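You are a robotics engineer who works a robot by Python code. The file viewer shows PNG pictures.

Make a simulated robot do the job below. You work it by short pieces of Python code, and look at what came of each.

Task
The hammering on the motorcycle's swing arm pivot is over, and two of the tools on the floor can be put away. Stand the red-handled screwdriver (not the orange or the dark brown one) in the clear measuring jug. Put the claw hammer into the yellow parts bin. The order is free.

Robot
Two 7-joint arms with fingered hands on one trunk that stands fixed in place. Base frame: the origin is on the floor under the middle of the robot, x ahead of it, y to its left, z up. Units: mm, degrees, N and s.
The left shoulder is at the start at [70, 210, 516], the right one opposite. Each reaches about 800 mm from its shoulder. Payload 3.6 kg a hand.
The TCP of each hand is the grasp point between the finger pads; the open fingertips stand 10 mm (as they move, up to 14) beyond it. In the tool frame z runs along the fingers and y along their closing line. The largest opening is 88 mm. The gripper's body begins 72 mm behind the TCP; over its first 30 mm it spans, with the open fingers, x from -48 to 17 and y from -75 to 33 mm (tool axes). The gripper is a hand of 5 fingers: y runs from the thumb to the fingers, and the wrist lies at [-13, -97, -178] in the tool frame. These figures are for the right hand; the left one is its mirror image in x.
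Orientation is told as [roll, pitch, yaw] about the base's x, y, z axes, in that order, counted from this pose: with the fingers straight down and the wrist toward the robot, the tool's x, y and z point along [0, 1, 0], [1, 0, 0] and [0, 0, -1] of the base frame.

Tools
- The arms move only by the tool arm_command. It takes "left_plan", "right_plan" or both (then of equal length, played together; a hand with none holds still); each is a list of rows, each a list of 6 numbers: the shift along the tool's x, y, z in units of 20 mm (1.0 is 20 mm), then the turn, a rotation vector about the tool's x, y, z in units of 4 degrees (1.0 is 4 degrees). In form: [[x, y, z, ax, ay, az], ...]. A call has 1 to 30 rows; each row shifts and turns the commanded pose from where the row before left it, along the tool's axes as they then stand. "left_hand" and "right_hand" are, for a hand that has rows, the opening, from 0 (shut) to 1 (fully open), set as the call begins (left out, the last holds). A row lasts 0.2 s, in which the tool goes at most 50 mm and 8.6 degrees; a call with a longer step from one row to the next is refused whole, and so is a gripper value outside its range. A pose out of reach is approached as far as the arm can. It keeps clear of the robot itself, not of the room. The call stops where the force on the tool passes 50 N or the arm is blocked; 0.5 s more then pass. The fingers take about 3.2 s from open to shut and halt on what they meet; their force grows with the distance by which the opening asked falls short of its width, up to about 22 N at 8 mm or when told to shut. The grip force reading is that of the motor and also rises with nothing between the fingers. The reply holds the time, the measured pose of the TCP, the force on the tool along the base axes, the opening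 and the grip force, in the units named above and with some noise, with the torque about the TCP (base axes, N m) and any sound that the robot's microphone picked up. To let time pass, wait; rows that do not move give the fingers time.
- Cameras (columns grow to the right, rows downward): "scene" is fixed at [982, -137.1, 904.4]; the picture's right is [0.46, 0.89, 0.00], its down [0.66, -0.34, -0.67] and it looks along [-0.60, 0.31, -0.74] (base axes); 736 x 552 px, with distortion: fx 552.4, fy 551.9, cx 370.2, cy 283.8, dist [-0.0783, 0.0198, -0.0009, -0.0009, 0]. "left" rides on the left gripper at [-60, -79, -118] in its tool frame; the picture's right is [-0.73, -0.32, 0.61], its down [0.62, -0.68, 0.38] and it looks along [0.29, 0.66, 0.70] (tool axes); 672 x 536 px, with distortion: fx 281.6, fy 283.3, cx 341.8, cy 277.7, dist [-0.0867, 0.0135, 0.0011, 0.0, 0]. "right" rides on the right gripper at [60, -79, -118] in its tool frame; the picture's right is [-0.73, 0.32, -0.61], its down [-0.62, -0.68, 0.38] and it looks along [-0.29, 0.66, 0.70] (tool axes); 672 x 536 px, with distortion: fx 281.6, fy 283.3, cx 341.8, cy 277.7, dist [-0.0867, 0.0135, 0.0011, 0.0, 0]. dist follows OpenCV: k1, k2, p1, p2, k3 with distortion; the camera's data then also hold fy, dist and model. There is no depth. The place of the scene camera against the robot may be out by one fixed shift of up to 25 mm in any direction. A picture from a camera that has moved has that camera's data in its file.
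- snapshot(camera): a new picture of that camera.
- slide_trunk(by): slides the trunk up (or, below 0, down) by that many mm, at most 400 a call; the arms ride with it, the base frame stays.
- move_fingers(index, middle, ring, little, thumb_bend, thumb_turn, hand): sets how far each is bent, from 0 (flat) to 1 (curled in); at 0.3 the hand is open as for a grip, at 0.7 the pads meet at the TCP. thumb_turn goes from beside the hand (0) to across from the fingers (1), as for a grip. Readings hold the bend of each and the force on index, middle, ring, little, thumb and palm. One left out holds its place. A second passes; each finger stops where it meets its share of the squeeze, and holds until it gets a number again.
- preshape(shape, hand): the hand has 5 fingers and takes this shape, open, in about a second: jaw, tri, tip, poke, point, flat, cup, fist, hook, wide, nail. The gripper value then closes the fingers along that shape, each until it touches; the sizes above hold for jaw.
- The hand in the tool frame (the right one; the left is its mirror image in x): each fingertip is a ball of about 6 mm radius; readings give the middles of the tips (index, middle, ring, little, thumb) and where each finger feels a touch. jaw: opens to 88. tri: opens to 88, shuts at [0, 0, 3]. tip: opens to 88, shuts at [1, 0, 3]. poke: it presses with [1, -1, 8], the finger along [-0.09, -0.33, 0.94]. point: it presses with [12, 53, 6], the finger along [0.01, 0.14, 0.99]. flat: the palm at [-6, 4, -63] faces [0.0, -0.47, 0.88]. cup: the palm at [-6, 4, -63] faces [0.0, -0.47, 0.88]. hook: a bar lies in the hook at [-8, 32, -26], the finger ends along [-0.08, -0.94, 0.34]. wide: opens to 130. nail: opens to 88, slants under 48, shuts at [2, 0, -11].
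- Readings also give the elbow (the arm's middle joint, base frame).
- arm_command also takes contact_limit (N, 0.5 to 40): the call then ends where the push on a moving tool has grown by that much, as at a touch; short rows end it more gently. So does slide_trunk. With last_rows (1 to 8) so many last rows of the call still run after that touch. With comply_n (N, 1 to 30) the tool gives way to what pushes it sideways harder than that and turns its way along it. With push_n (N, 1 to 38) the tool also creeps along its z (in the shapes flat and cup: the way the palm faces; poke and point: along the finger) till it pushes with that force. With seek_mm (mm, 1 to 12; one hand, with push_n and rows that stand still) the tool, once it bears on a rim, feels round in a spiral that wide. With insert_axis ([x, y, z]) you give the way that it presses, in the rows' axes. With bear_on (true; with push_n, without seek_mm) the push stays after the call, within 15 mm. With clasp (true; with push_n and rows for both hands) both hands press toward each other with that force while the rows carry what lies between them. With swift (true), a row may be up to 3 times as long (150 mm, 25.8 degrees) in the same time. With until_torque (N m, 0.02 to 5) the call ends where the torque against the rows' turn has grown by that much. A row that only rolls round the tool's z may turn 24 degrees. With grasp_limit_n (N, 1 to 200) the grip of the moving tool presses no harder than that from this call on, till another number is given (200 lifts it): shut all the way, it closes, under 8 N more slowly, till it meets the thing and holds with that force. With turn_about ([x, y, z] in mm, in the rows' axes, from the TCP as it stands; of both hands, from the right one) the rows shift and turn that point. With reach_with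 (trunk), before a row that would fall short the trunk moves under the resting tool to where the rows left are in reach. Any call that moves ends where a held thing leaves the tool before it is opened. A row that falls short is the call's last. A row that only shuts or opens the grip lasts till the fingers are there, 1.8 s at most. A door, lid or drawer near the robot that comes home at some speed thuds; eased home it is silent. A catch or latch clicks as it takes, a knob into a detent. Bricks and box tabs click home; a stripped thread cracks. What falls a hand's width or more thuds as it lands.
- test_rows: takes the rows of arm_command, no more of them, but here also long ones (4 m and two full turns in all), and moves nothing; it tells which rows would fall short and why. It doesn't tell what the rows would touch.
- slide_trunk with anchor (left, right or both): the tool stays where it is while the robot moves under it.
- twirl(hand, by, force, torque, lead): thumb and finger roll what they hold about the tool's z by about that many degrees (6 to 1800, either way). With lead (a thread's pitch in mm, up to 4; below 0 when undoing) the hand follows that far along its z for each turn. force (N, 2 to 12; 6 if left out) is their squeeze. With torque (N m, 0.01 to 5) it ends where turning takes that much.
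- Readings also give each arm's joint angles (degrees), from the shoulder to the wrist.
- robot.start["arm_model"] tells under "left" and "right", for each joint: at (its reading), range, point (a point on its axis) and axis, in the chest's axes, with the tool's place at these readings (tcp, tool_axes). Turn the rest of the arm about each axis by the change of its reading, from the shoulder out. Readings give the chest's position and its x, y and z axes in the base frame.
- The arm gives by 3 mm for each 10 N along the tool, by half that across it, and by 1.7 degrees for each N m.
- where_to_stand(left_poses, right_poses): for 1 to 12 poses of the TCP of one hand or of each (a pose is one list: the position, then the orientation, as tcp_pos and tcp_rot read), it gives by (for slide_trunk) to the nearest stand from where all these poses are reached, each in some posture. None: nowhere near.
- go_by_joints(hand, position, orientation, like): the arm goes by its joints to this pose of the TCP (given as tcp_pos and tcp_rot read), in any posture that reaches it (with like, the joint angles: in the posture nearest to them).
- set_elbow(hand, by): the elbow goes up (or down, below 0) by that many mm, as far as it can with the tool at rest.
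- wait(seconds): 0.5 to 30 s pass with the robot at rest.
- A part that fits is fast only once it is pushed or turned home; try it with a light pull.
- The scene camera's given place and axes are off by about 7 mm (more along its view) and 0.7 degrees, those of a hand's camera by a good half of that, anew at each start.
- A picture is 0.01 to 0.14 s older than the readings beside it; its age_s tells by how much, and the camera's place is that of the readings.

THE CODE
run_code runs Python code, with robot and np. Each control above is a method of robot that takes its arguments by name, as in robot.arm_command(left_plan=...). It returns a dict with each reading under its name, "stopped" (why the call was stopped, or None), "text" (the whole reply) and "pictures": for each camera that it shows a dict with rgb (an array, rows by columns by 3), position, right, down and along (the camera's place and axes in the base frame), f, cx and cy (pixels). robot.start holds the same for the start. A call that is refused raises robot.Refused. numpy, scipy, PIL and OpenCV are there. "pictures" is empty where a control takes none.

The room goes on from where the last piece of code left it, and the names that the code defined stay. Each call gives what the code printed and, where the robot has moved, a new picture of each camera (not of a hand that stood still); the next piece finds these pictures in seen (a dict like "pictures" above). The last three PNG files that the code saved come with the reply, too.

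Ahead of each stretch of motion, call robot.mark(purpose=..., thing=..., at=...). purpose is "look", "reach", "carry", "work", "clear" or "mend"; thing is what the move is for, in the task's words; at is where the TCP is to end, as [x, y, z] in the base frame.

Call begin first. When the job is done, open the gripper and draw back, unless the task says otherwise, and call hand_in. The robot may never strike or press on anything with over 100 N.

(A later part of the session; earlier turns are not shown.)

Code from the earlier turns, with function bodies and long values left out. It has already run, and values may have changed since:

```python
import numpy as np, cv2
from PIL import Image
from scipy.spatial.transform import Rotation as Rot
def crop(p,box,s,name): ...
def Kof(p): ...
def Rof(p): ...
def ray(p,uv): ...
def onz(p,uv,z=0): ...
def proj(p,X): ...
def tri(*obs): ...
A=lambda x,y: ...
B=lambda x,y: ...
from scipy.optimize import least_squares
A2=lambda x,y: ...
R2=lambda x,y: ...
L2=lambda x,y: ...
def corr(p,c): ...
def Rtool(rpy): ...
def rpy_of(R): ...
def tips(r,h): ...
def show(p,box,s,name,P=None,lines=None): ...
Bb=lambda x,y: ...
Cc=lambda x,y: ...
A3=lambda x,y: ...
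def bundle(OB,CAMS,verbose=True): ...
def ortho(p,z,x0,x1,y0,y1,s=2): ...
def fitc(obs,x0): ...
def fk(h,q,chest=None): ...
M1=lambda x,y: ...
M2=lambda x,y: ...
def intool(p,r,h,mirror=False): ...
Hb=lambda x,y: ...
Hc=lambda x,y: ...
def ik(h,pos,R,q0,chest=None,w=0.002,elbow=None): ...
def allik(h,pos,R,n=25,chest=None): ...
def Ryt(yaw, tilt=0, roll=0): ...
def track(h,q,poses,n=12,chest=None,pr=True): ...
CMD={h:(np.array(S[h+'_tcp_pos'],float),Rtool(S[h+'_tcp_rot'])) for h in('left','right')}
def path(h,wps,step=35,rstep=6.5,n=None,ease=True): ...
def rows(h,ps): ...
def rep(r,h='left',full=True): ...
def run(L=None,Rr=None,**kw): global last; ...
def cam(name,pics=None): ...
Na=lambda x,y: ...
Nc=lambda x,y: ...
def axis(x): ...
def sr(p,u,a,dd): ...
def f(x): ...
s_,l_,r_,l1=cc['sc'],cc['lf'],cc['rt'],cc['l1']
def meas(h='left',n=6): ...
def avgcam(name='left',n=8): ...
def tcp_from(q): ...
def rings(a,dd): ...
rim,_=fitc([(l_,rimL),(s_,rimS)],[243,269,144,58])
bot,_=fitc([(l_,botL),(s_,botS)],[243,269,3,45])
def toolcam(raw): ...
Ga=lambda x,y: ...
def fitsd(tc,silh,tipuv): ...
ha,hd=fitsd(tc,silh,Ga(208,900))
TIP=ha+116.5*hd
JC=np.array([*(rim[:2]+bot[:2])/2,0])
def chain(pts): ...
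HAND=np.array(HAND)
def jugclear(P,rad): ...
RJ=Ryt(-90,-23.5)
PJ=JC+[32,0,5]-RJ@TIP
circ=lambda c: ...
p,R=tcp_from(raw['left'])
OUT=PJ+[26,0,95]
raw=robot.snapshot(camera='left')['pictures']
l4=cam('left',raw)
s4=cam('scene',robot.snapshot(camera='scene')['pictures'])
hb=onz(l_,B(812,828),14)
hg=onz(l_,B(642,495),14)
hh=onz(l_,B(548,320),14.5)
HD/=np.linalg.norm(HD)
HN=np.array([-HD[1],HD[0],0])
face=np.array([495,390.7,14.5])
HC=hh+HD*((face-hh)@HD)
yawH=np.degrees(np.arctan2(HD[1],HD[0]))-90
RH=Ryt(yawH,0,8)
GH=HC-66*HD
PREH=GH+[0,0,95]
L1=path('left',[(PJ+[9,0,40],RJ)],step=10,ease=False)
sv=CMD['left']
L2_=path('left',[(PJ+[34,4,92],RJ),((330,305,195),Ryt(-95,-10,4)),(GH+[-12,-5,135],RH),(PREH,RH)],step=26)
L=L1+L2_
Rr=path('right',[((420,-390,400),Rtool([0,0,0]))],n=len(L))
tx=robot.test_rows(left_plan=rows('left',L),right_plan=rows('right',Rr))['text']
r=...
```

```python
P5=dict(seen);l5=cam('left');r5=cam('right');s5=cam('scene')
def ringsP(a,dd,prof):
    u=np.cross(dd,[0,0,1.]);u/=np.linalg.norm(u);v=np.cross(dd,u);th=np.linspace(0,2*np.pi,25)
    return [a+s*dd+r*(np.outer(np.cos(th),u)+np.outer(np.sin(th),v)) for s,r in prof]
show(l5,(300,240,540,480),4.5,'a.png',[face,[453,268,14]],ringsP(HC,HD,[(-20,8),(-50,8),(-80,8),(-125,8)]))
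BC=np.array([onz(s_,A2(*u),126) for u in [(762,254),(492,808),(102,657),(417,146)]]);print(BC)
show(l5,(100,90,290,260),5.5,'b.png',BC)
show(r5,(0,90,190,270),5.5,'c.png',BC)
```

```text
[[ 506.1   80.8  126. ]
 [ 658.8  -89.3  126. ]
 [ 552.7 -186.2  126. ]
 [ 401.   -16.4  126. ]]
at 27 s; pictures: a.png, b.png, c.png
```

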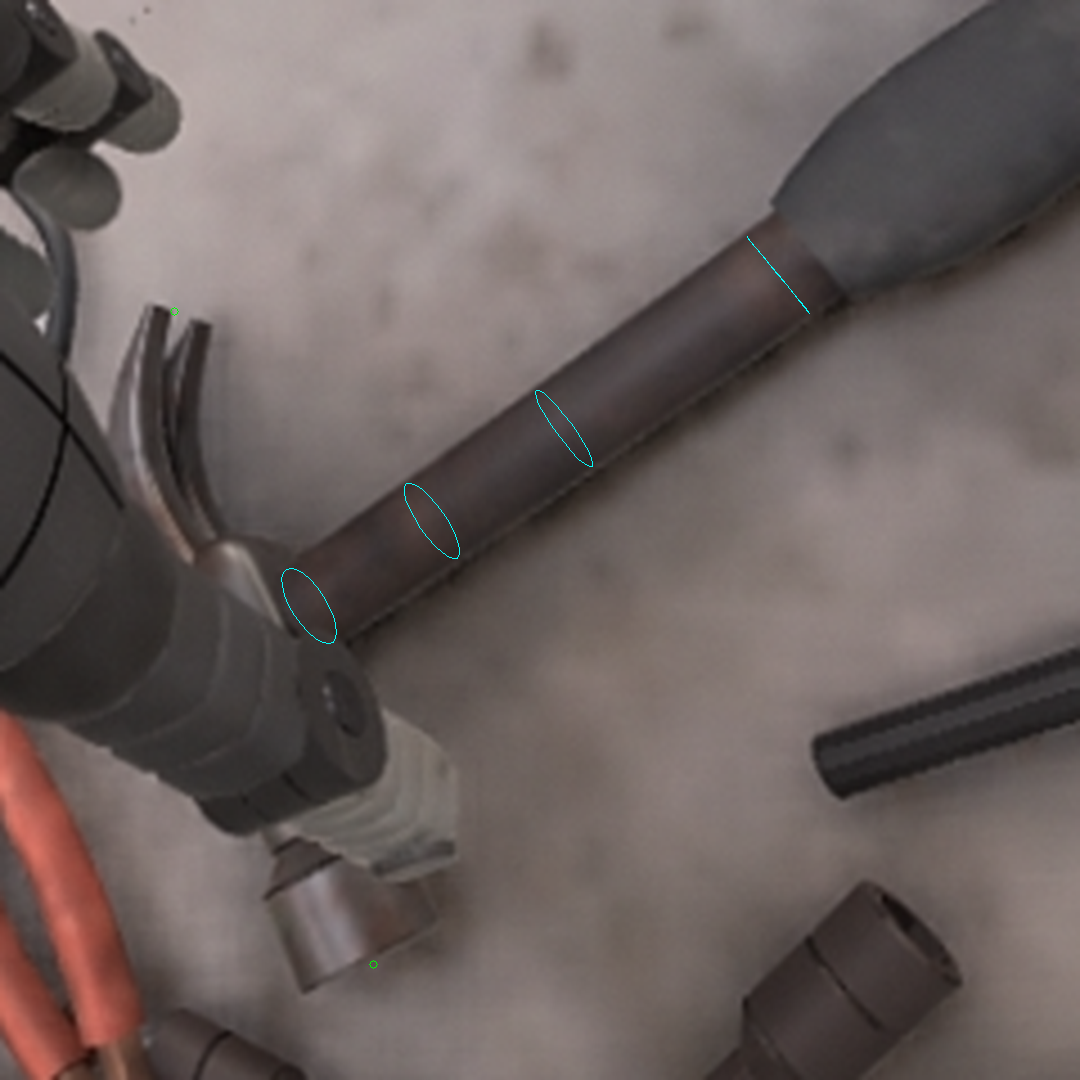

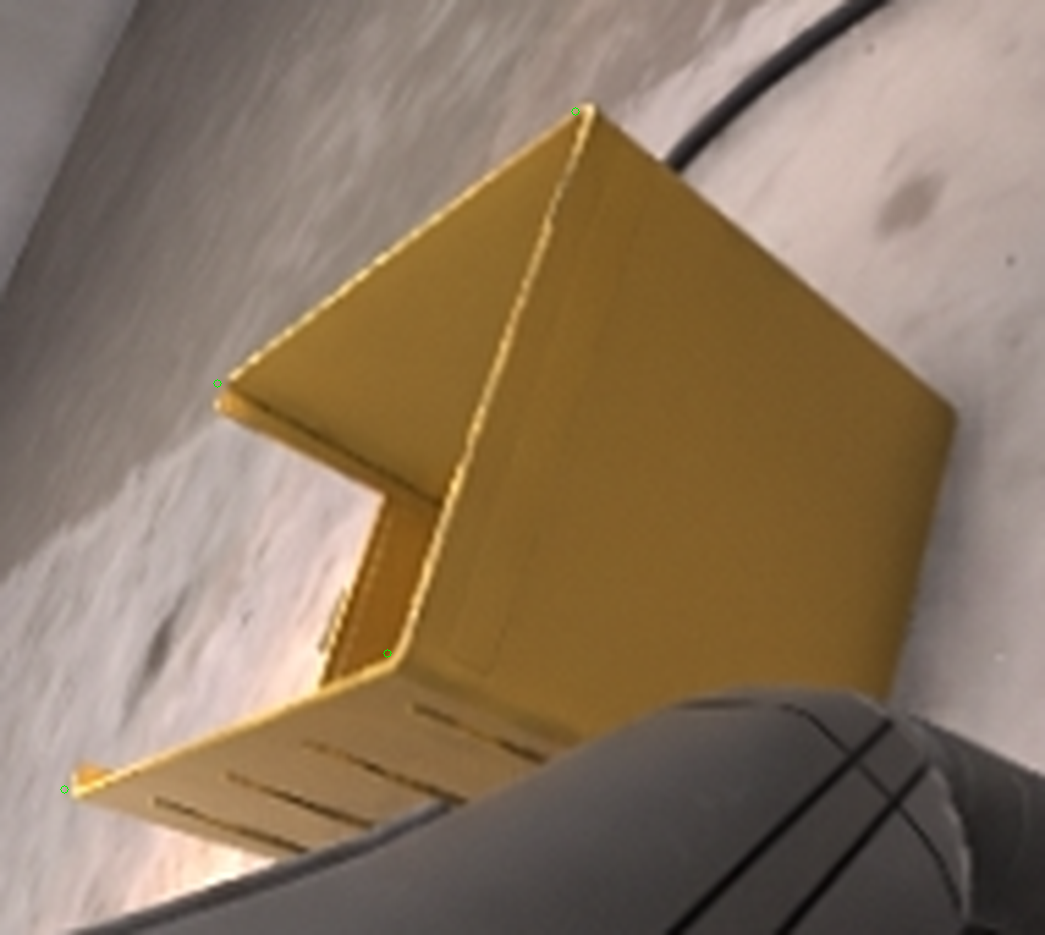

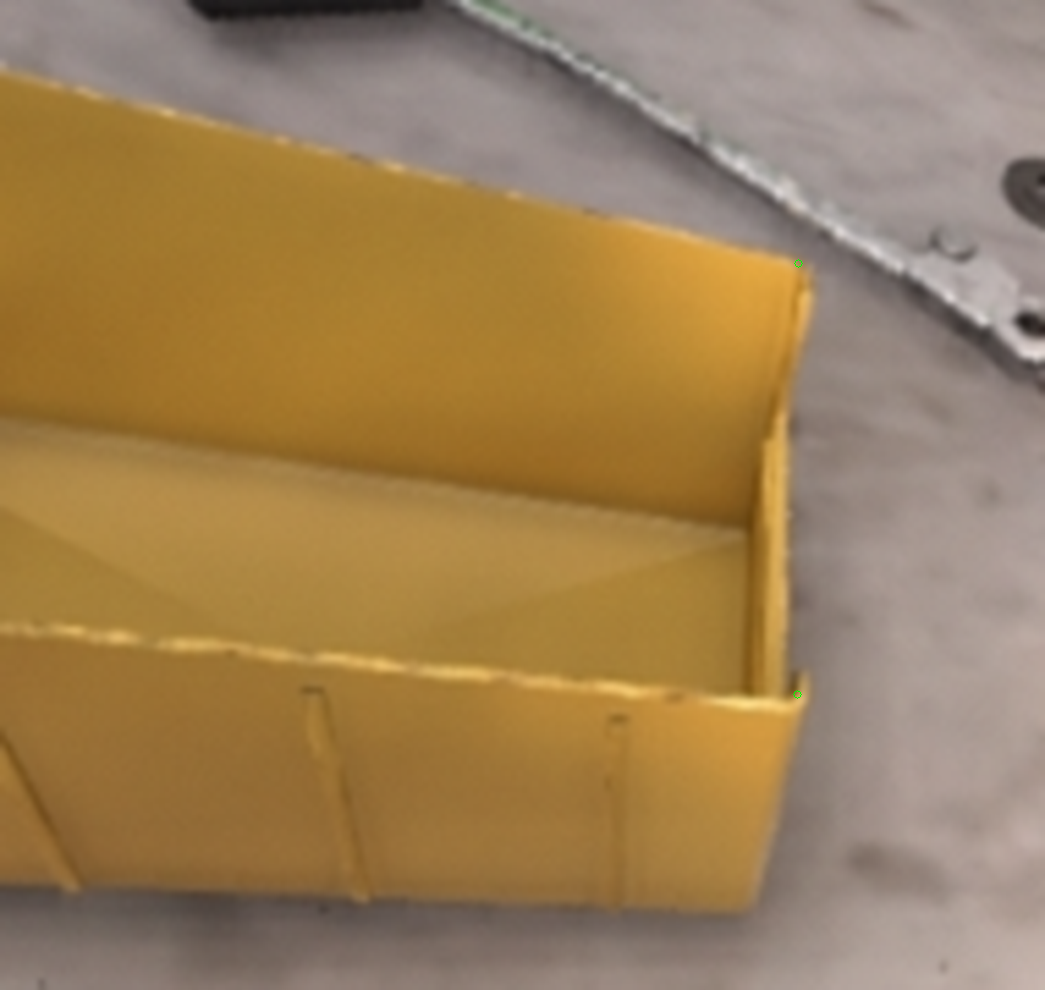

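```python
RH=Ryt(yawH,0,6);GH[2]=12.0
robot.mark(purpose='reach',thing='claw hammer',at=[float(v) for v in GH])
r=run(path('left',[(GH+[0,0,16],RH)],step=18),left_hand=0.42,grasp_limit_n=200);rep(r,full=False)
r=run(path('left',[(GH+[0,0,4],RH),(GH,RH)],step=4,ease=False),contact_limit=3.0);rep(r)
pb=robot.snapshot(camera='left')['pictures']['left'];crop(pb,(240,180,500,440),3.5,'a.png');print(tcp_from(pb)[0])
if r['left_tcp_pos'][2]<16.5:
    r=run([CMD['left']],left_hand=0.0);rep(r)
```

```text
t 29.6 stopped None
  tcp_pos [418.6, 346.0, 29.3]
  tcp_rot [-0.2, 6.2, -99.1]
  force [0.2, 0.5, 0.5]
  ft_torque [0.0, 0.01, 0.0]
  gripper_width 37.1
  gripper_force 0.1
  left joints allow a turn about the tool's z of [110.0, -60.0]
  chest [1.7, -0.0, 514.7]  cmd [420.7 343.4  28. ] [  0.   6. -99.]
t 30.9 stopped None
  tcp_pos [419.8, 344.6, 13.2]
  tcp_rot [-0.2, 6.2, -99.1]
  force [0.1, 0.4, -0.2]
  ft_torque [-0.03, 0.01, 0.0]
  gripper_width 37.1
  gripper_force 0.0
  bend [0.53, 0.53, 0.53, 0.53, 0.53, 1.0]
  finger forces [0.3, 0.1, 0.0, 0.1, 0.0, 0.0]
  fingertips [[-4.9, 24.7, 3.0], [9.2, 25.4, 3.2], [23.0, 25.1, 0.7], [34.4, 27.1, -9.5], [0.3, -24.3, 2.6]]
  joint angles [60.7, 54.6, -108.5, 66.8, 131.9, -49.4, -113.3]
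  elbow [239.4, 442.4, 405.4]
  left joints allow a turn about the tool's z of [110.0, -90.0]
  chest [1.7, -0.0, 514.6]  cmd [420.7 343.4  12. ] [  0.   6. -99.]
[420.5 345.5  13.1]
t 33.5 stopped None
  tcp_pos [419.2, 344.6, 12.0]
  tcp_rot [-0.3, 6.0, -99.2]
  force [-0.8, 0.6, -0.6]
  ft_torque [-0.07, 0.04, 0.0]
  gripper_width 10.2
  gripper_force 21.9
  bend [0.65, 0.66, 0.67, 0.71, 0.64, 1.0]
  finger forces [11.8, 5.1, 2.2, 0.0, 18.9, 0.0]
  fingertips [[-2.5, 10.7, 3.7], [10.0, 11.9, 2.8], [22.8, 9.7, -0.2], [35.4, 6.0, -10.3], [-0.7, -10.8, 2.3]]
  joint angles [60.6, 54.6, -108.4, 66.8, 131.9, -49.4, -113.3]
  elbow [237.0, 446.3, 406.3]
  left_mean force [0.05, -0.37, -0.19]
  left_touch [[-3.3, 8.9, 2.0], [8.9, 7.1, 2.3], [22.0, 5.7, -1.3], None, [-0.4, -8.3, 0.0]]
  right_mean force [0.01, 0.01, -0.12]
  left joints allow a turn about the tool's z of [110.0, -90.0]
  chest [1.9, 0.2, 514.6]  cmd [420.7 343.4  12. ] [  0.   6. -99.]
at 34 s; pictures: scene, left, a.png
```

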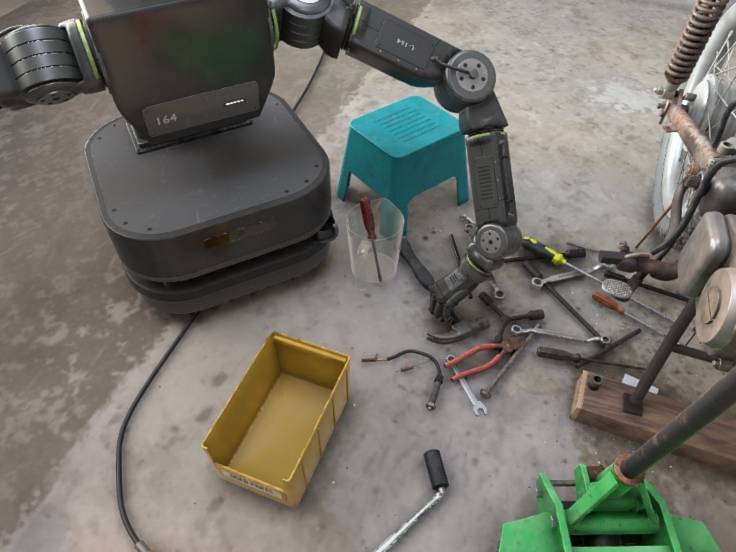

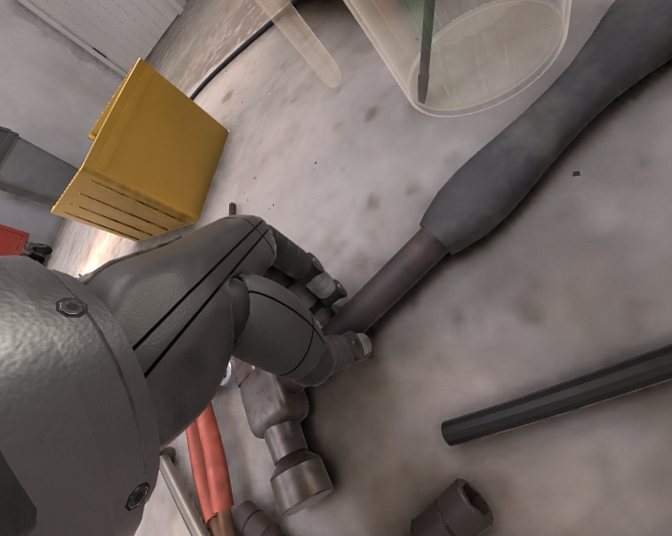

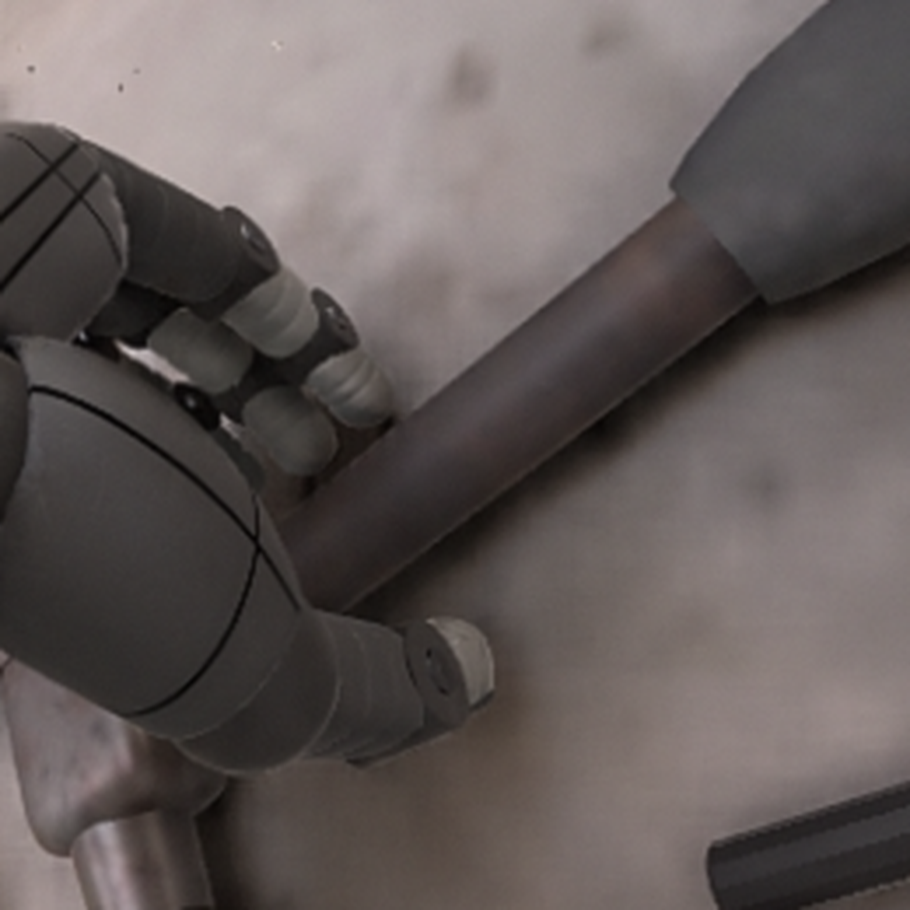

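```python
l6=cam('left');s6=cam('scene')
Image.fromarray(np.hstack([ortho(c,14.5,170,530,230,430,3) for c in(l6,s6)])).save('a.png')
crop(seen['scene'],(335,190,520,360),5.5,'b.png')
crop(seen['left'],(220,100,560,536),2.5,'c.png')
```

```text
at 34 s; pictures: a.png, b.png, c.png
```

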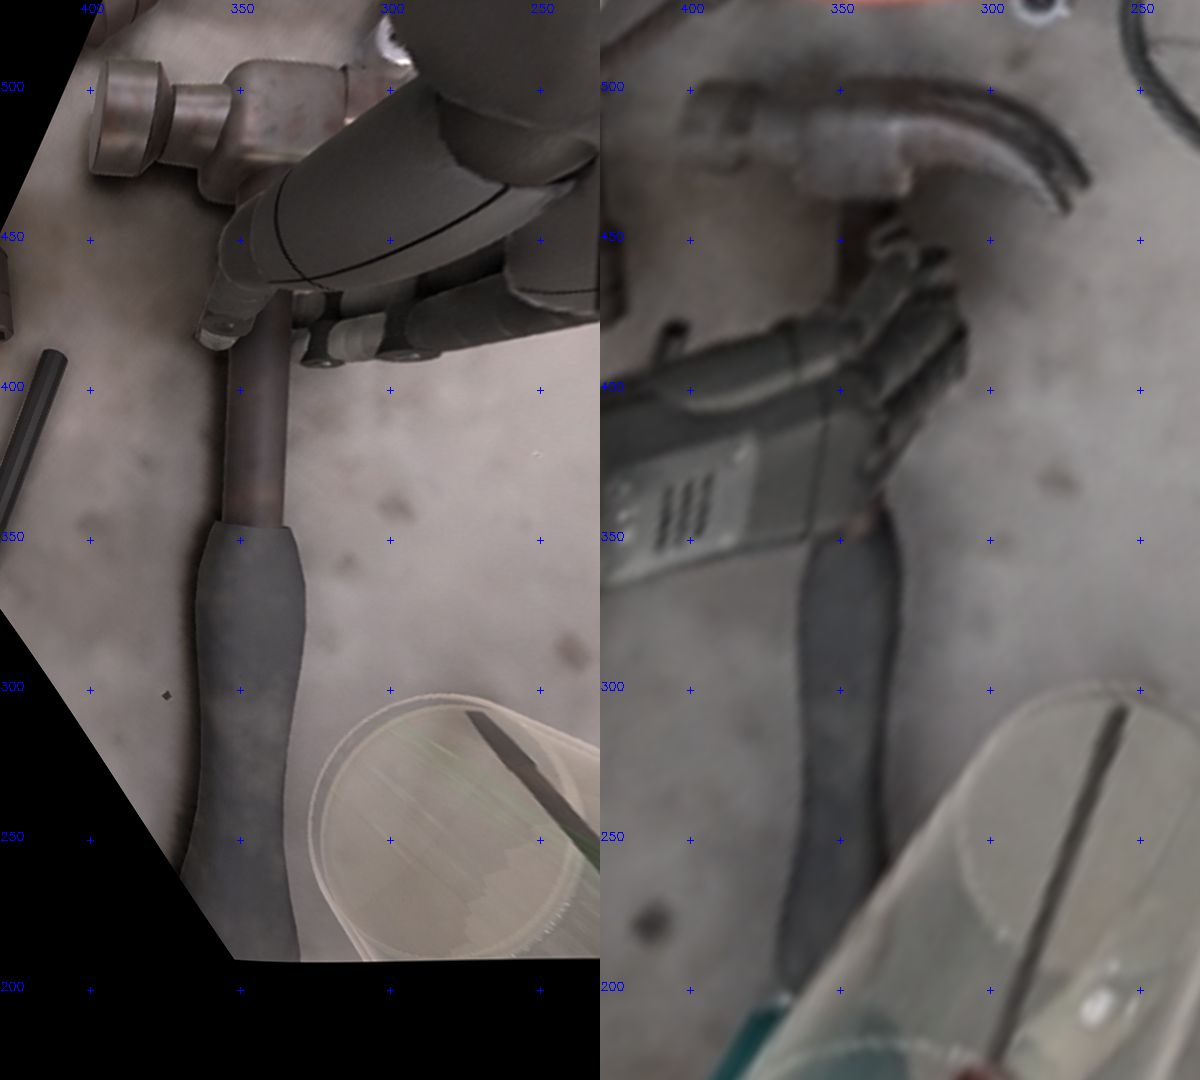

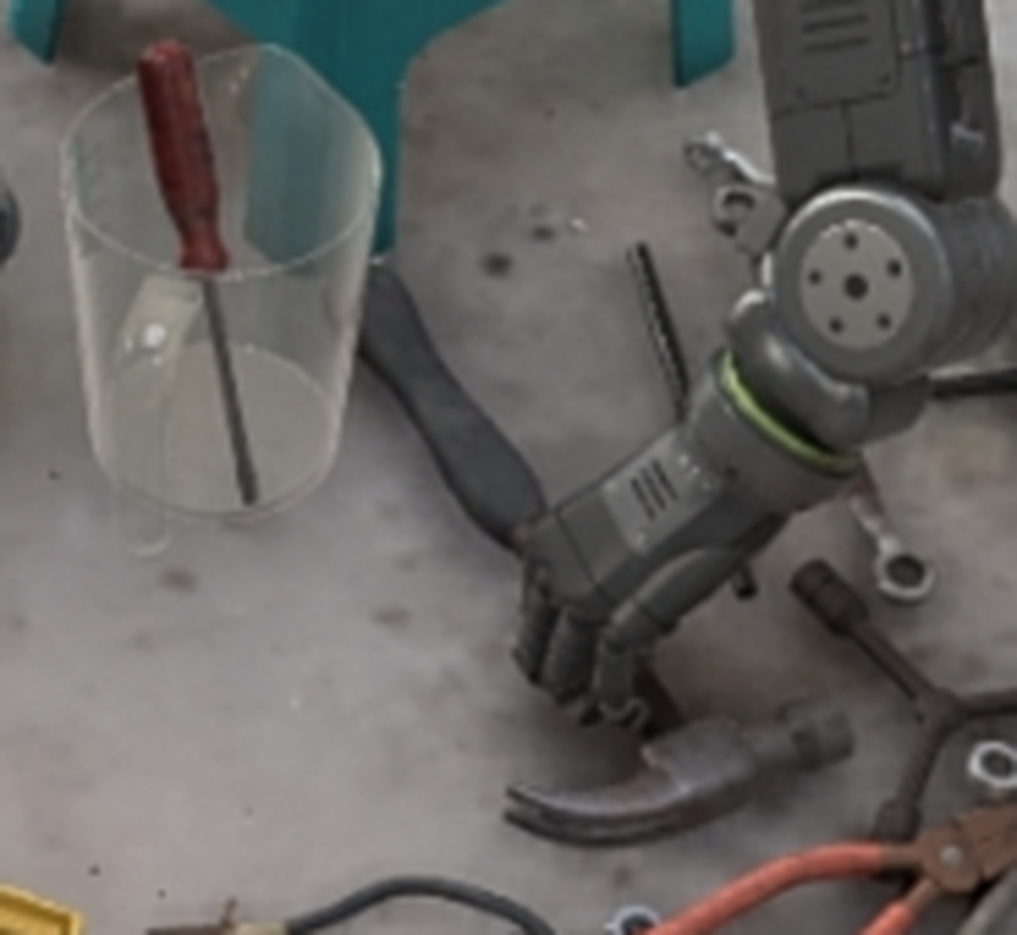

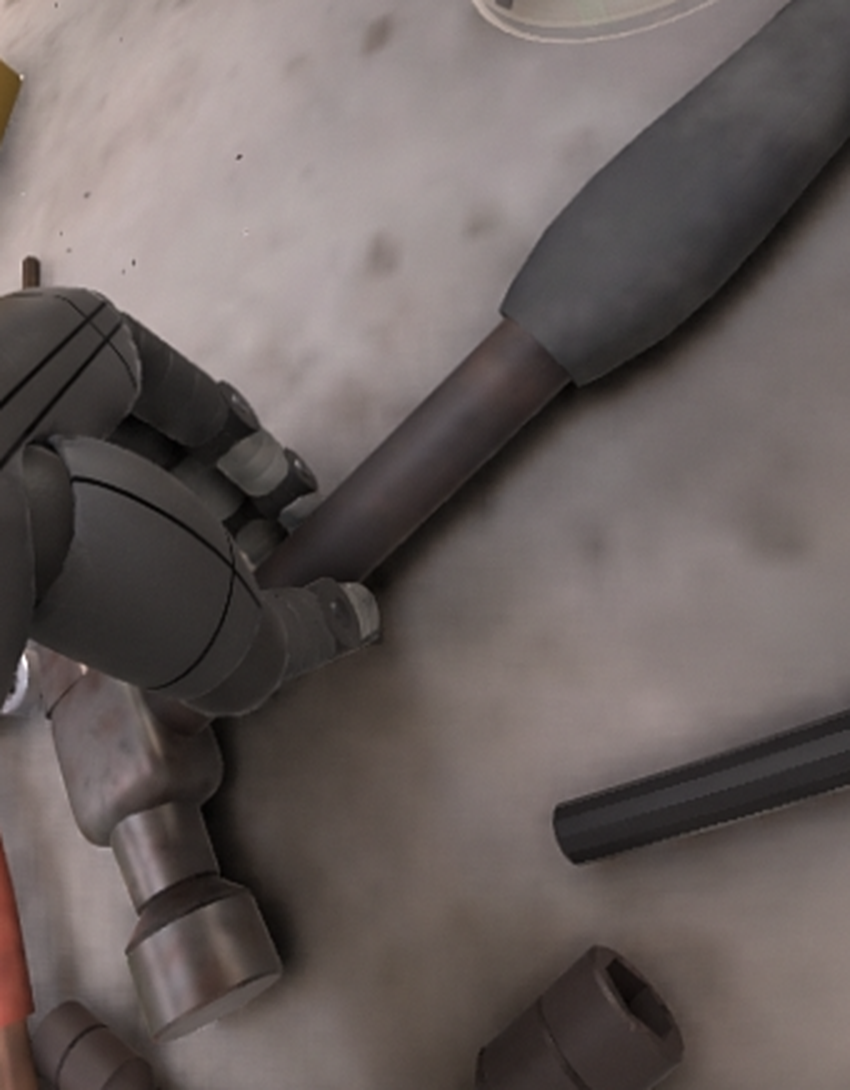

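```python
P6=dict(seen)
robot.mark(purpose='carry',thing='claw hammer',at=[520,-40,45])
L=path('left',[(GH+[0,0,8],RH),(GH+[2,6,36],RH)],step=9)
r=run(L+[L[-1]]*2);rep(r)
raw=robot.snapshot(camera='left')['pictures'];crop(raw['left'],(220,100,560,536),2.5,'c.png')
crop(robot.snapshot(camera='scene')['pictures']['scene'],(335,170,520,360),5.5,'b.png')
```

```text
t 36.2 stopped None
  tcp_pos [422.3, 351.2, 49.5]
  tcp_rot [-0.2, 6.3, -99.1]
  force [0.6, 0.3, -6.7]
  ft_torque [-0.02, 0.01, 0.01]
  gripper_width 9.4
  gripper_force 21.6
  bend [0.65, 0.66, 0.67, 0.7, 0.64, 1.0]
  finger forces [12.7, 5.6, 2.2, 0.4, 18.3, 0.0]
  fingertips [[-0.9, 11.2, 3.1], [8.5, 10.1, 2.9], [22.9, 8.3, -0.4], [35.9, 6.5, -9.8], [0.6, -12.2, 1.5]]
  joint angles [66.7, 58.9, -110.9, 73.2, 130.1, -50.9, -109.5]
  elbow [231.1, 460.4, 431.5]
  left_mean force [0.12, 0.22, -6.27]
  left_touch [[-0.9, 8.5, 2.6], [8.2, 7.3, 1.4], [23.1, 4.7, -0.4], [35.0, 3.1, -7.8], [1.4, -7.8, 1.3]]
  right_mean force [0.13, 0.19, -0.15]
  left joints allow a turn about the tool's z of [110.0, -80.0]
  chest [0.7, 0.5, 515.8]  cmd [422.7 349.4  48. ] [  0.   6. -99.]
at 36 s; pictures: scene, left, c.png, b.png
```

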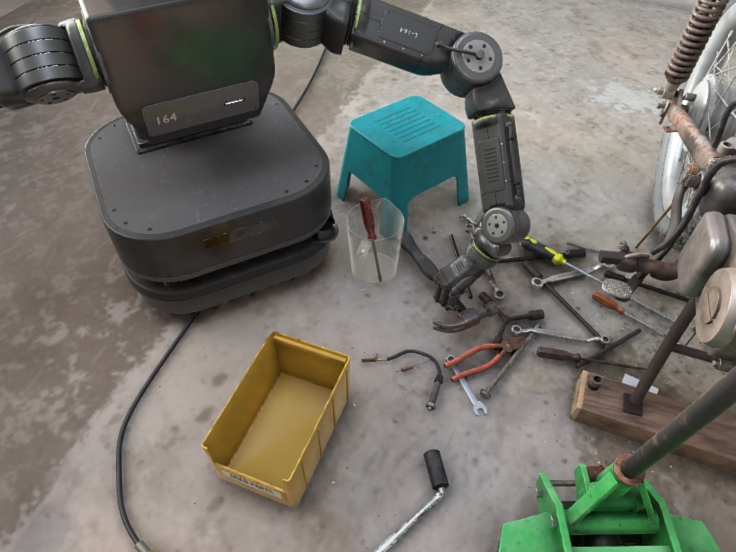

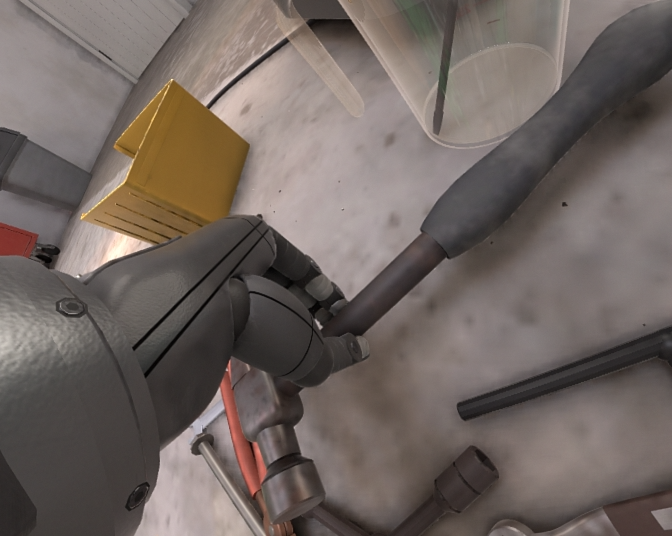

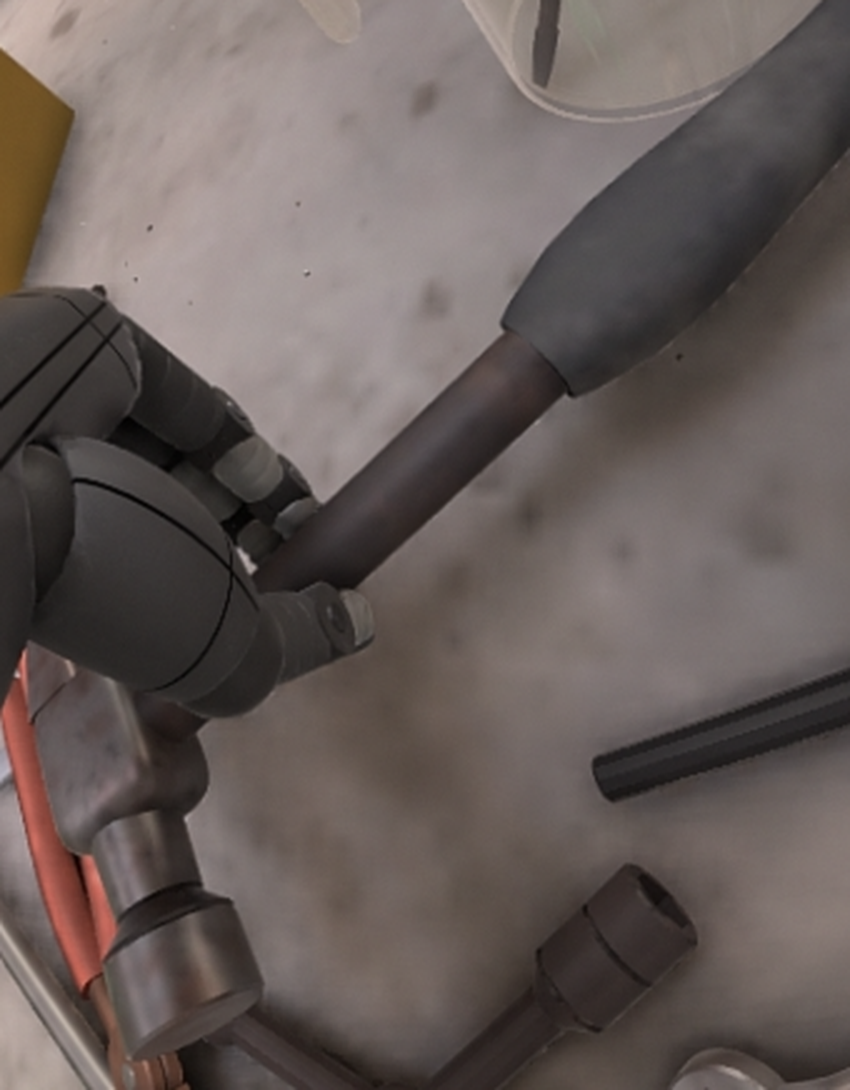

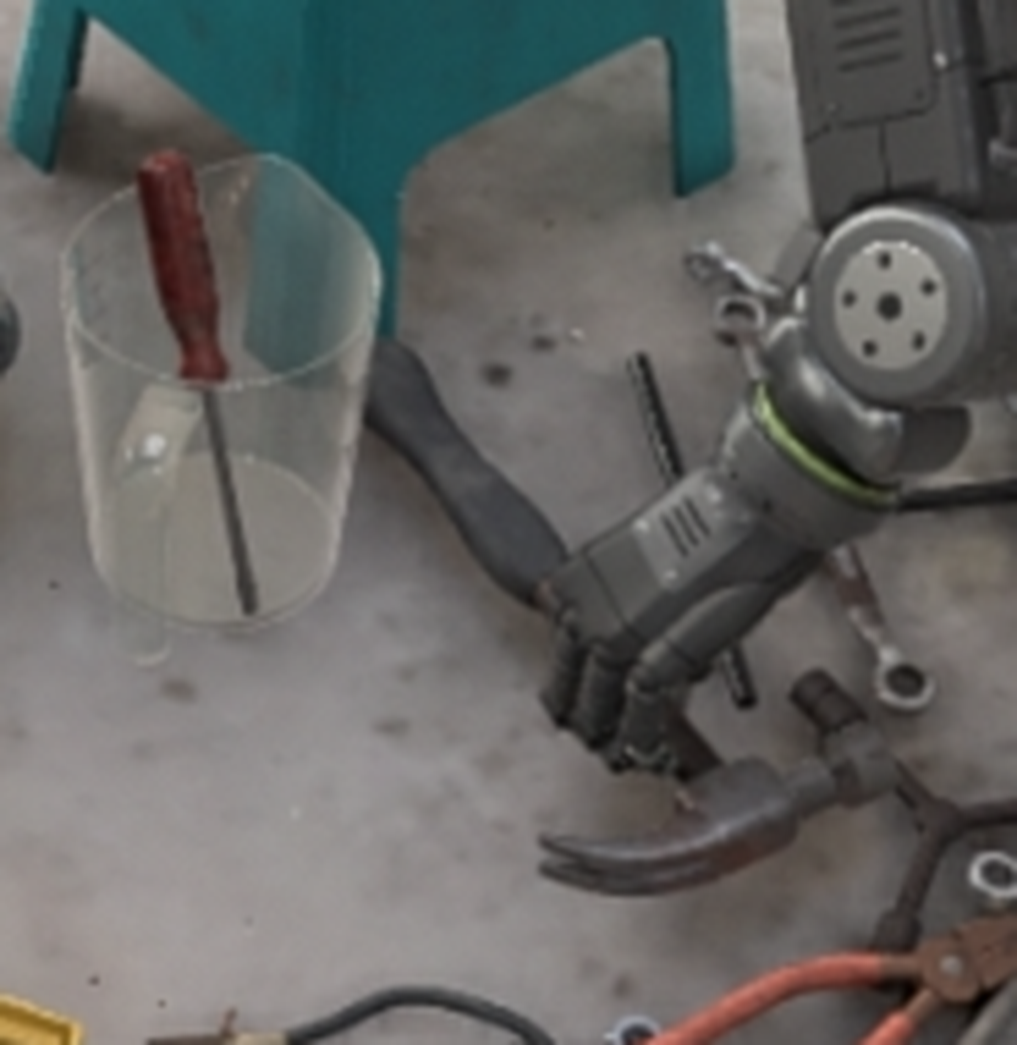

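```python
Fa=lambda x,y:(300+x/4.5-.5,240+y/4.5-.5)
RH0=np.c_[HD,HN,[0,0,1]]
for a,b in[(Fa(155,307),A(326,531)),(Fa(200,321),A(326,548))]:
    X,e=tri((l5,a),(s_,b));print(X,e,RH0.T@(X-HC))
print('face edge',[RH0.T@(onz(l5,Fa(*u),z)-HC) for u,z in[((305,992),22),((440,925),7)]],'grip',RH0.T@(onz(l5,Fa(810,250),14.5)-HC),'butt',RH0.T@(hb-HC))
HM={'face':[0,57.5,0],'clawU':[-22,-69,6.5],'clawL':[-22,-69,-6.5],'grip':[-131,0,0],'butt':[-284,0,0]}
def fitham(pobs,sobs,x0):
    def f(x):
        R=Rot.from_rotvec(x[3:6]).as_matrix();r=[]
        for c,k,uv,w in pobs: r+=list((proj(c,x[:3]+R@HM[k])[0]-uv)*w)
        for c,u1,u2 in sobs: r.append((sr(c,u1,x[:3],R[:,0])[1]+sr(c,u2,x[:3],R[:,0])[1])/2*1.5)
        return r
    s=least_squares(f,x0);print('res',s.fun);return s.x[:3],Rot.from_rotvec(s.x[3:]).as_matrix()
l7=cam('left');s7=cam('scene');P7=dict(seen)
La=lambda x,y:(220+x/2.5-.5,100+y/2.5-.5);Sa=lambda x,y:(335+x/5.5-.5,170+y/5.5-.5)
hp,hR=fitham([(l7,'face',La(197,1024),1),(l7,'grip',La(535,362),1),(s7,'clawU',Sa(541,843),1),(s7,'clawL',Sa(541,866),1)],
 [(l7,La(500,335),La(567,395)),(l7,La(320,503),La(372,578)),(l7,(560,90),(590,125)),(s7,Sa(425,475),Sa(462,440))],np.r_[489,348,53,0,0,0])
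p,R=tcp_from(seen['left']);HPt,HRt=R.T@(hp-p),R.T@hR
print(hp,Rot.from_matrix(hR).as_euler('xyz',degrees=True),'butt',hp+hR@HM['butt'],'tcp in hammer',hR.T@(p-hp))
# bin model
Ba=lambda x,y:(100+x/5.5-.5,90+y/5.5-.5);Ra=lambda x,y:(x/5.5-.5,90+y/5.5-.5)
bobs=[(s_,0,A2(762,254)),(s_,1,A2(493,809)),(s_,2,A2(101,657)),(s_,3,A2(417,146)),(r_,0,R2(407,626)),(r_,1,R2(980,496)),(r_,2,R2(1057,820)),(l_,0,L2(314,641)),(l_,1,L2(361,122)),
(l5,0,Ba(398,662)),(l5,1,Ba(74,796)),(l5,2,Ba(222,385)),(l5,3,Ba(591,105)),(r5,1,Ra(808,264)),(r5,2,Ra(803,708))]
def bincorn(x):
    u=np.array([np.cos(x[2]),np.sin(x[2]),0]);m=np.array([-u[1],u[0],0]);c=np.array([x[0],x[1],x[5]])
    return np.array([c+u*x[3]/2-m*x[4]/2,c-u*x[3]/2-m*x[4]/2,c-u*x[3]/2+m*x[4]/2,c+u*x[3]/2+m*x[4]/2])
s=least_squares(lambda x:np.ravel([proj(c,bincorn(x)[i])[0]-uv for c,i,uv in bobs]),[530,-53,2.3,228,143,126]);BX=s.x;print(BX,np.degrees(BX[2]),s.fun)
BU=np.array([np.cos(BX[2]),np.sin(BX[2]),0]);BM=np.array([-BU[1],BU[0],0]);B0=np.array([BX[0],BX[1],0]);RB=np.c_[BU,BM,[0,0,1]]
tb=lambda X:(np.array(X)-B0)@RB
print('inner floor',tb(tri((r_,R2(862,541)),(l_,L2(388,405)),(r5,Ra(750,527)))[0]),tb(onz(r_,R2(910,790),3)),tb(onz(r_,R2(470,985),3)),tb(onz(s_,A2(457,325),3)),tb(onz(r5,Ra(0,418),3)))
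print('lip',tb(tri((l_,L2(405,258)),(r5,Ra(778,440)),(r_,R2(925,530)))[0]),tb(tri((s_,A2(165,742)),(r_,R2(980,790)),(l5,Ba(385,497)))[0]))
print('ledge',tb(tri((s_,A2(742,281)),(r_,R2(438,637)))[0]))
```

```text
[454.  267.   19.3] [0.1, 0.1] [-21.1 -70.2   4.8]
[453.9 268.    2.6] [0.6, 0.6] [-21.3 -69.3 -11.9]
face edge [array([10.4, 57.2,  7.5]), array([-11.3,  57.9,  -7.5])] grip [-131.5   -0.2    0. ] butt [-283.4    0.    -0.5]
res [-0.  -0.2  0.  -0.1  0.4  0.1  0.5  0.  -0.3  0.1  0.2  0. ]
[490.1 348.8  54.6] [ 4.8 -4.1 -1.3] butt [206.9 355.1  34.1] tcp in hammer [-67.6   1.2  -0.8]
[529.1 -52.9   2.3 230.8 145.3 124.1] 132.06393372167224 [ 0.3  0.3 -0.1  1.4 -0.2  0.7 -0.3 -0.8  0.4 -0.3  0.3 -0.  -0.1  0.7
  0.4  0.7 -0.1  0.8 -0.1 -0.8 -1.  -0.2  0.2 -0.  -0.1  0.1 -0.8  0.7
 -0.7 -1.1]
inner floor [-110.6  -66.9    8.4] [-112.3   68.5    3. ] [98.7 67.6  3. ] [110.6  67.4   3. ] [ 71.1 -70.1   3. ]
lip [-116.4  -61.5   65.6] [-115.2   63.2   66.6]
ledge [106.8 -67.3 116.1]
at 36 s; pictures: none, as the robot has not moved
```

```python
HM['clawU']=[-21,-70,8];HM['clawL']=[-21,-70,-8]
t16=np.linspace(0,2*np.pi,16,endpoint=False)
HEAD=np.r_[np.c_[14.5*np.cos(t16),np.full(16,57.5),14.5*np.sin(t16)],[HM['clawU'],HM['clawL']],[[a,n,w] for a,n in[(-8,-62),(4,-48),(13,-30),(15,-15),(15,17),(-21,17),(-21,-15)] for w in(-13,13)]]
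GRIP=np.array([[a,rn*np.cos(t),rw*np.sin(t)] for a in np.arange(-284,-130,4.) for rn,rw in[(np.interp(a,[-284,-265,-220,-160,-131],[14,18,13,16.5,11]),np.interp(a,[-284,-265,-220,-160,-131],[11,14.5,11.5,13.5,10]))] for t in t16])
HAND0=HAND;HAND=[]
chain([((-5,25,3),6),((-7.5,31,-7),7),((-8.5,35,-27),8),((-10,20,-66),10)])
chain([((9,25,3),6),((9,35,-5),7),((9,43,-25),8.5),((8,24,-67),10)])
chain([((23,25,0),6),((23,34,-8),7),((24,39,-28),8.5),((24,20,-68),10)])
chain([((35,27,-10),6),((36,32,-20),7),((37,33,-38),8),((39,14,-70),10),((36,-25,-95),12)])
chain([((0,-25,2),7),((0,-33,-14),9),((0,-37,-48),14),((0,-32,-80),15)])
ax7=np.array([0,.6,.8]);e1=np.array([1.,0,0]);e2=np.cross(ax7,e1);W=np.array([13,-97,-178.])
for t in(60,78,95):
    for a in t16: HAND.append(np.r_[W+t*ax7+33*(np.cos(a)*e1+np.sin(a)*e2),0])
HAND.append([-64,-88,-132,22]);HAND.append([*W,52]);HAND=np.array(HAND)
def boxd(P,lo,hi):
    q=np.maximum(np.array(lo)-P,P-np.array(hi));return np.linalg.norm(np.maximum(q,0),axis=1)+np.minimum(q.max(1),0)
WALL={'+m':([-116,68,0],[116,73,125]),'-m':([-116,-73,0],[116,-68,125]),'back':([111,-73,0],[116,73,125]),'ledge':([105,-73,105],[116,73,120]),'lip':([-118,-73,0],[-111,73,68]),'flange':([-117,61,0],[-112,73,125])}
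def bclear(P,rad=0): 
    Q=tb(P);return {k:round(float((boxd(Q,*b)-rad).min()),1) for k,b in WALL.items()}
def place(dyaw,pitch,roll,u,dz=0):
    Rh=Rot.from_euler('xyz',[roll,pitch,np.degrees(BX[2])+dyaw],degrees=True).as_matrix()
    Q=HEAD@Rh.T@RB;ph=B0+RB@[u,-(Q[:,1].max()+Q[:,1].min())/2,4-Q[:,2].min()+dz]
    R=Rh@HRt.T;return ph-R@HPt,R,ph,Rh
for dy in(-4,-8):
  for ro in(5,10,14):
    p,R,ph,Rh=place(dy,17,ro,84)
    print(dy,ro,p,rpy_of(R),tb(ph),'\n  head',bclear(ph+HEAD@Rh.T),'\n  grip',bclear(ph+GRIP@Rh.T),'\n  hand',bclear(p+HAND[:,:3]@R.T,HAND[:,3]))
p,R=tcp_from(P7['left'])
show(s7,(390,180,550,345),6,'a.png',np.r_[p+HAND[:,:3]@R.T,hp+HEAD@hR.T,hp+GRIP[::20]@hR.T])
```

```text
-4 5 [508.1 -45.8  41.8] [-21.2   3.1  28.5] [84.   5.  22.7] 
  head {'+m': 4.1, '-m': 4.1, 'back': 7.2, 'ledge': 64.7, 'lip': 166.0, 'flange': 177.6} 
  grip {'+m': 35.5, '-m': 67.3, 'back': 149.9, 'ledge': 147.9, 'lip': 1.7, 'flange': 28.5} 
  hand {'+m': 3.6, '-m': 23.5, 'back': 5.1, 'ledge': 2.2, 'lip': 111.7, 'flange': 131.9}
-4 10 [508.2 -45.6  44.6] [-22.1   7.8  27. ] [84.   4.7 25.4] 
  head {'+m': 4.0, '-m': 4.0, 'back': 5.8, 'ledge': 57.3, 'lip': 164.4, 'flange': 178.0} 
  grip {'+m': 36.0, '-m': 67.2, 'back': 149.8, 'ledge': 147.3, 'lip': 4.4, 'flange': 29.0} 
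  hand {'+m': 14.4, '-m': 21.7, 'back': 6.1, 'ledge': 2.8, 'lip': 110.9, 'flange': 132.6}
-4 14 [508.4 -45.4  47.6] [-22.8  11.6  25.7] [84.   4.4 28.3] 
  head {'+m': 4.3, '-m': 4.3, 'back': 4.8, 'ledge': 50.7, 'lip': 163.2, 'flange': 178.4} 
  grip {'+m': 36.3, '-m': 67.1, 'back': 149.8, 'ledge': 146.6, 'lip': 7.1, 'flange': 29.3} 
  hand {'+m': 21.7, '-m': 20.6, 'back': 8.1, 'ledge': 4.3, 'lip': 110.3, 'flange': 133.2}
-8 5 [505.2 -47.6  41.8] [-21.2   3.1  24.5] [84.   3.9 22.7] 
  head {'+m': 4.9, '-m': 4.9, 'back': 3.4, 'ledge': 64.2, 'lip': 161.4, 'flange': 179.0} 
  grip {'+m': 22.5, '-m': 77.0, 'back': 148.7, 'ledge': 146.8, 'lip': 2.6, 'flange': 15.4} 
  hand {'+m': 5.2, '-m': 25.9, 'back': 4.3, 'ledge': -0.0, 'lip': 110.2, 'flange': 131.4}
-8 10 [505.3 -47.5  44.6] [-22.1   7.8  23. ] [84.   3.7 25.4] 
  head {'+m': 5.0, '-m': 5.0, 'back': 2.1, 'ledge': 56.8, 'lip': 159.9, 'flange': 179.4} 
  grip {'+m': 22.8, '-m': 77.0, 'back': 148.7, 'ledge': 146.2, 'lip': 4.7, 'flange': 15.8} 
  hand {'+m': 14.9, '-m': 24.2, 'back': 5.3, 'ledge': 2.0, 'lip': 109.4, 'flange': 130.8}
-8 14 [505.4 -47.3  47.6] [-22.8  11.6  21.7] [84.   3.4 28.3] 
  head {'+m': 5.4, '-m': 5.4, 'back': 1.1, 'ledge': 50.2, 'lip': 158.8, 'flange': 179.8} 
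  grip {'+m': 23.2, '-m': 76.8, 'back': 148.6, 'ledge': 145.6, 'lip': 7.3, 'flange': 16.1} 
  hand {'+m': 19.2, '-m': 22.6, 'back': 7.0, 'ledge': 4.6, 'lip': 108.9, 'flange': 130.3}
at 36 s; pictures: a.png
```

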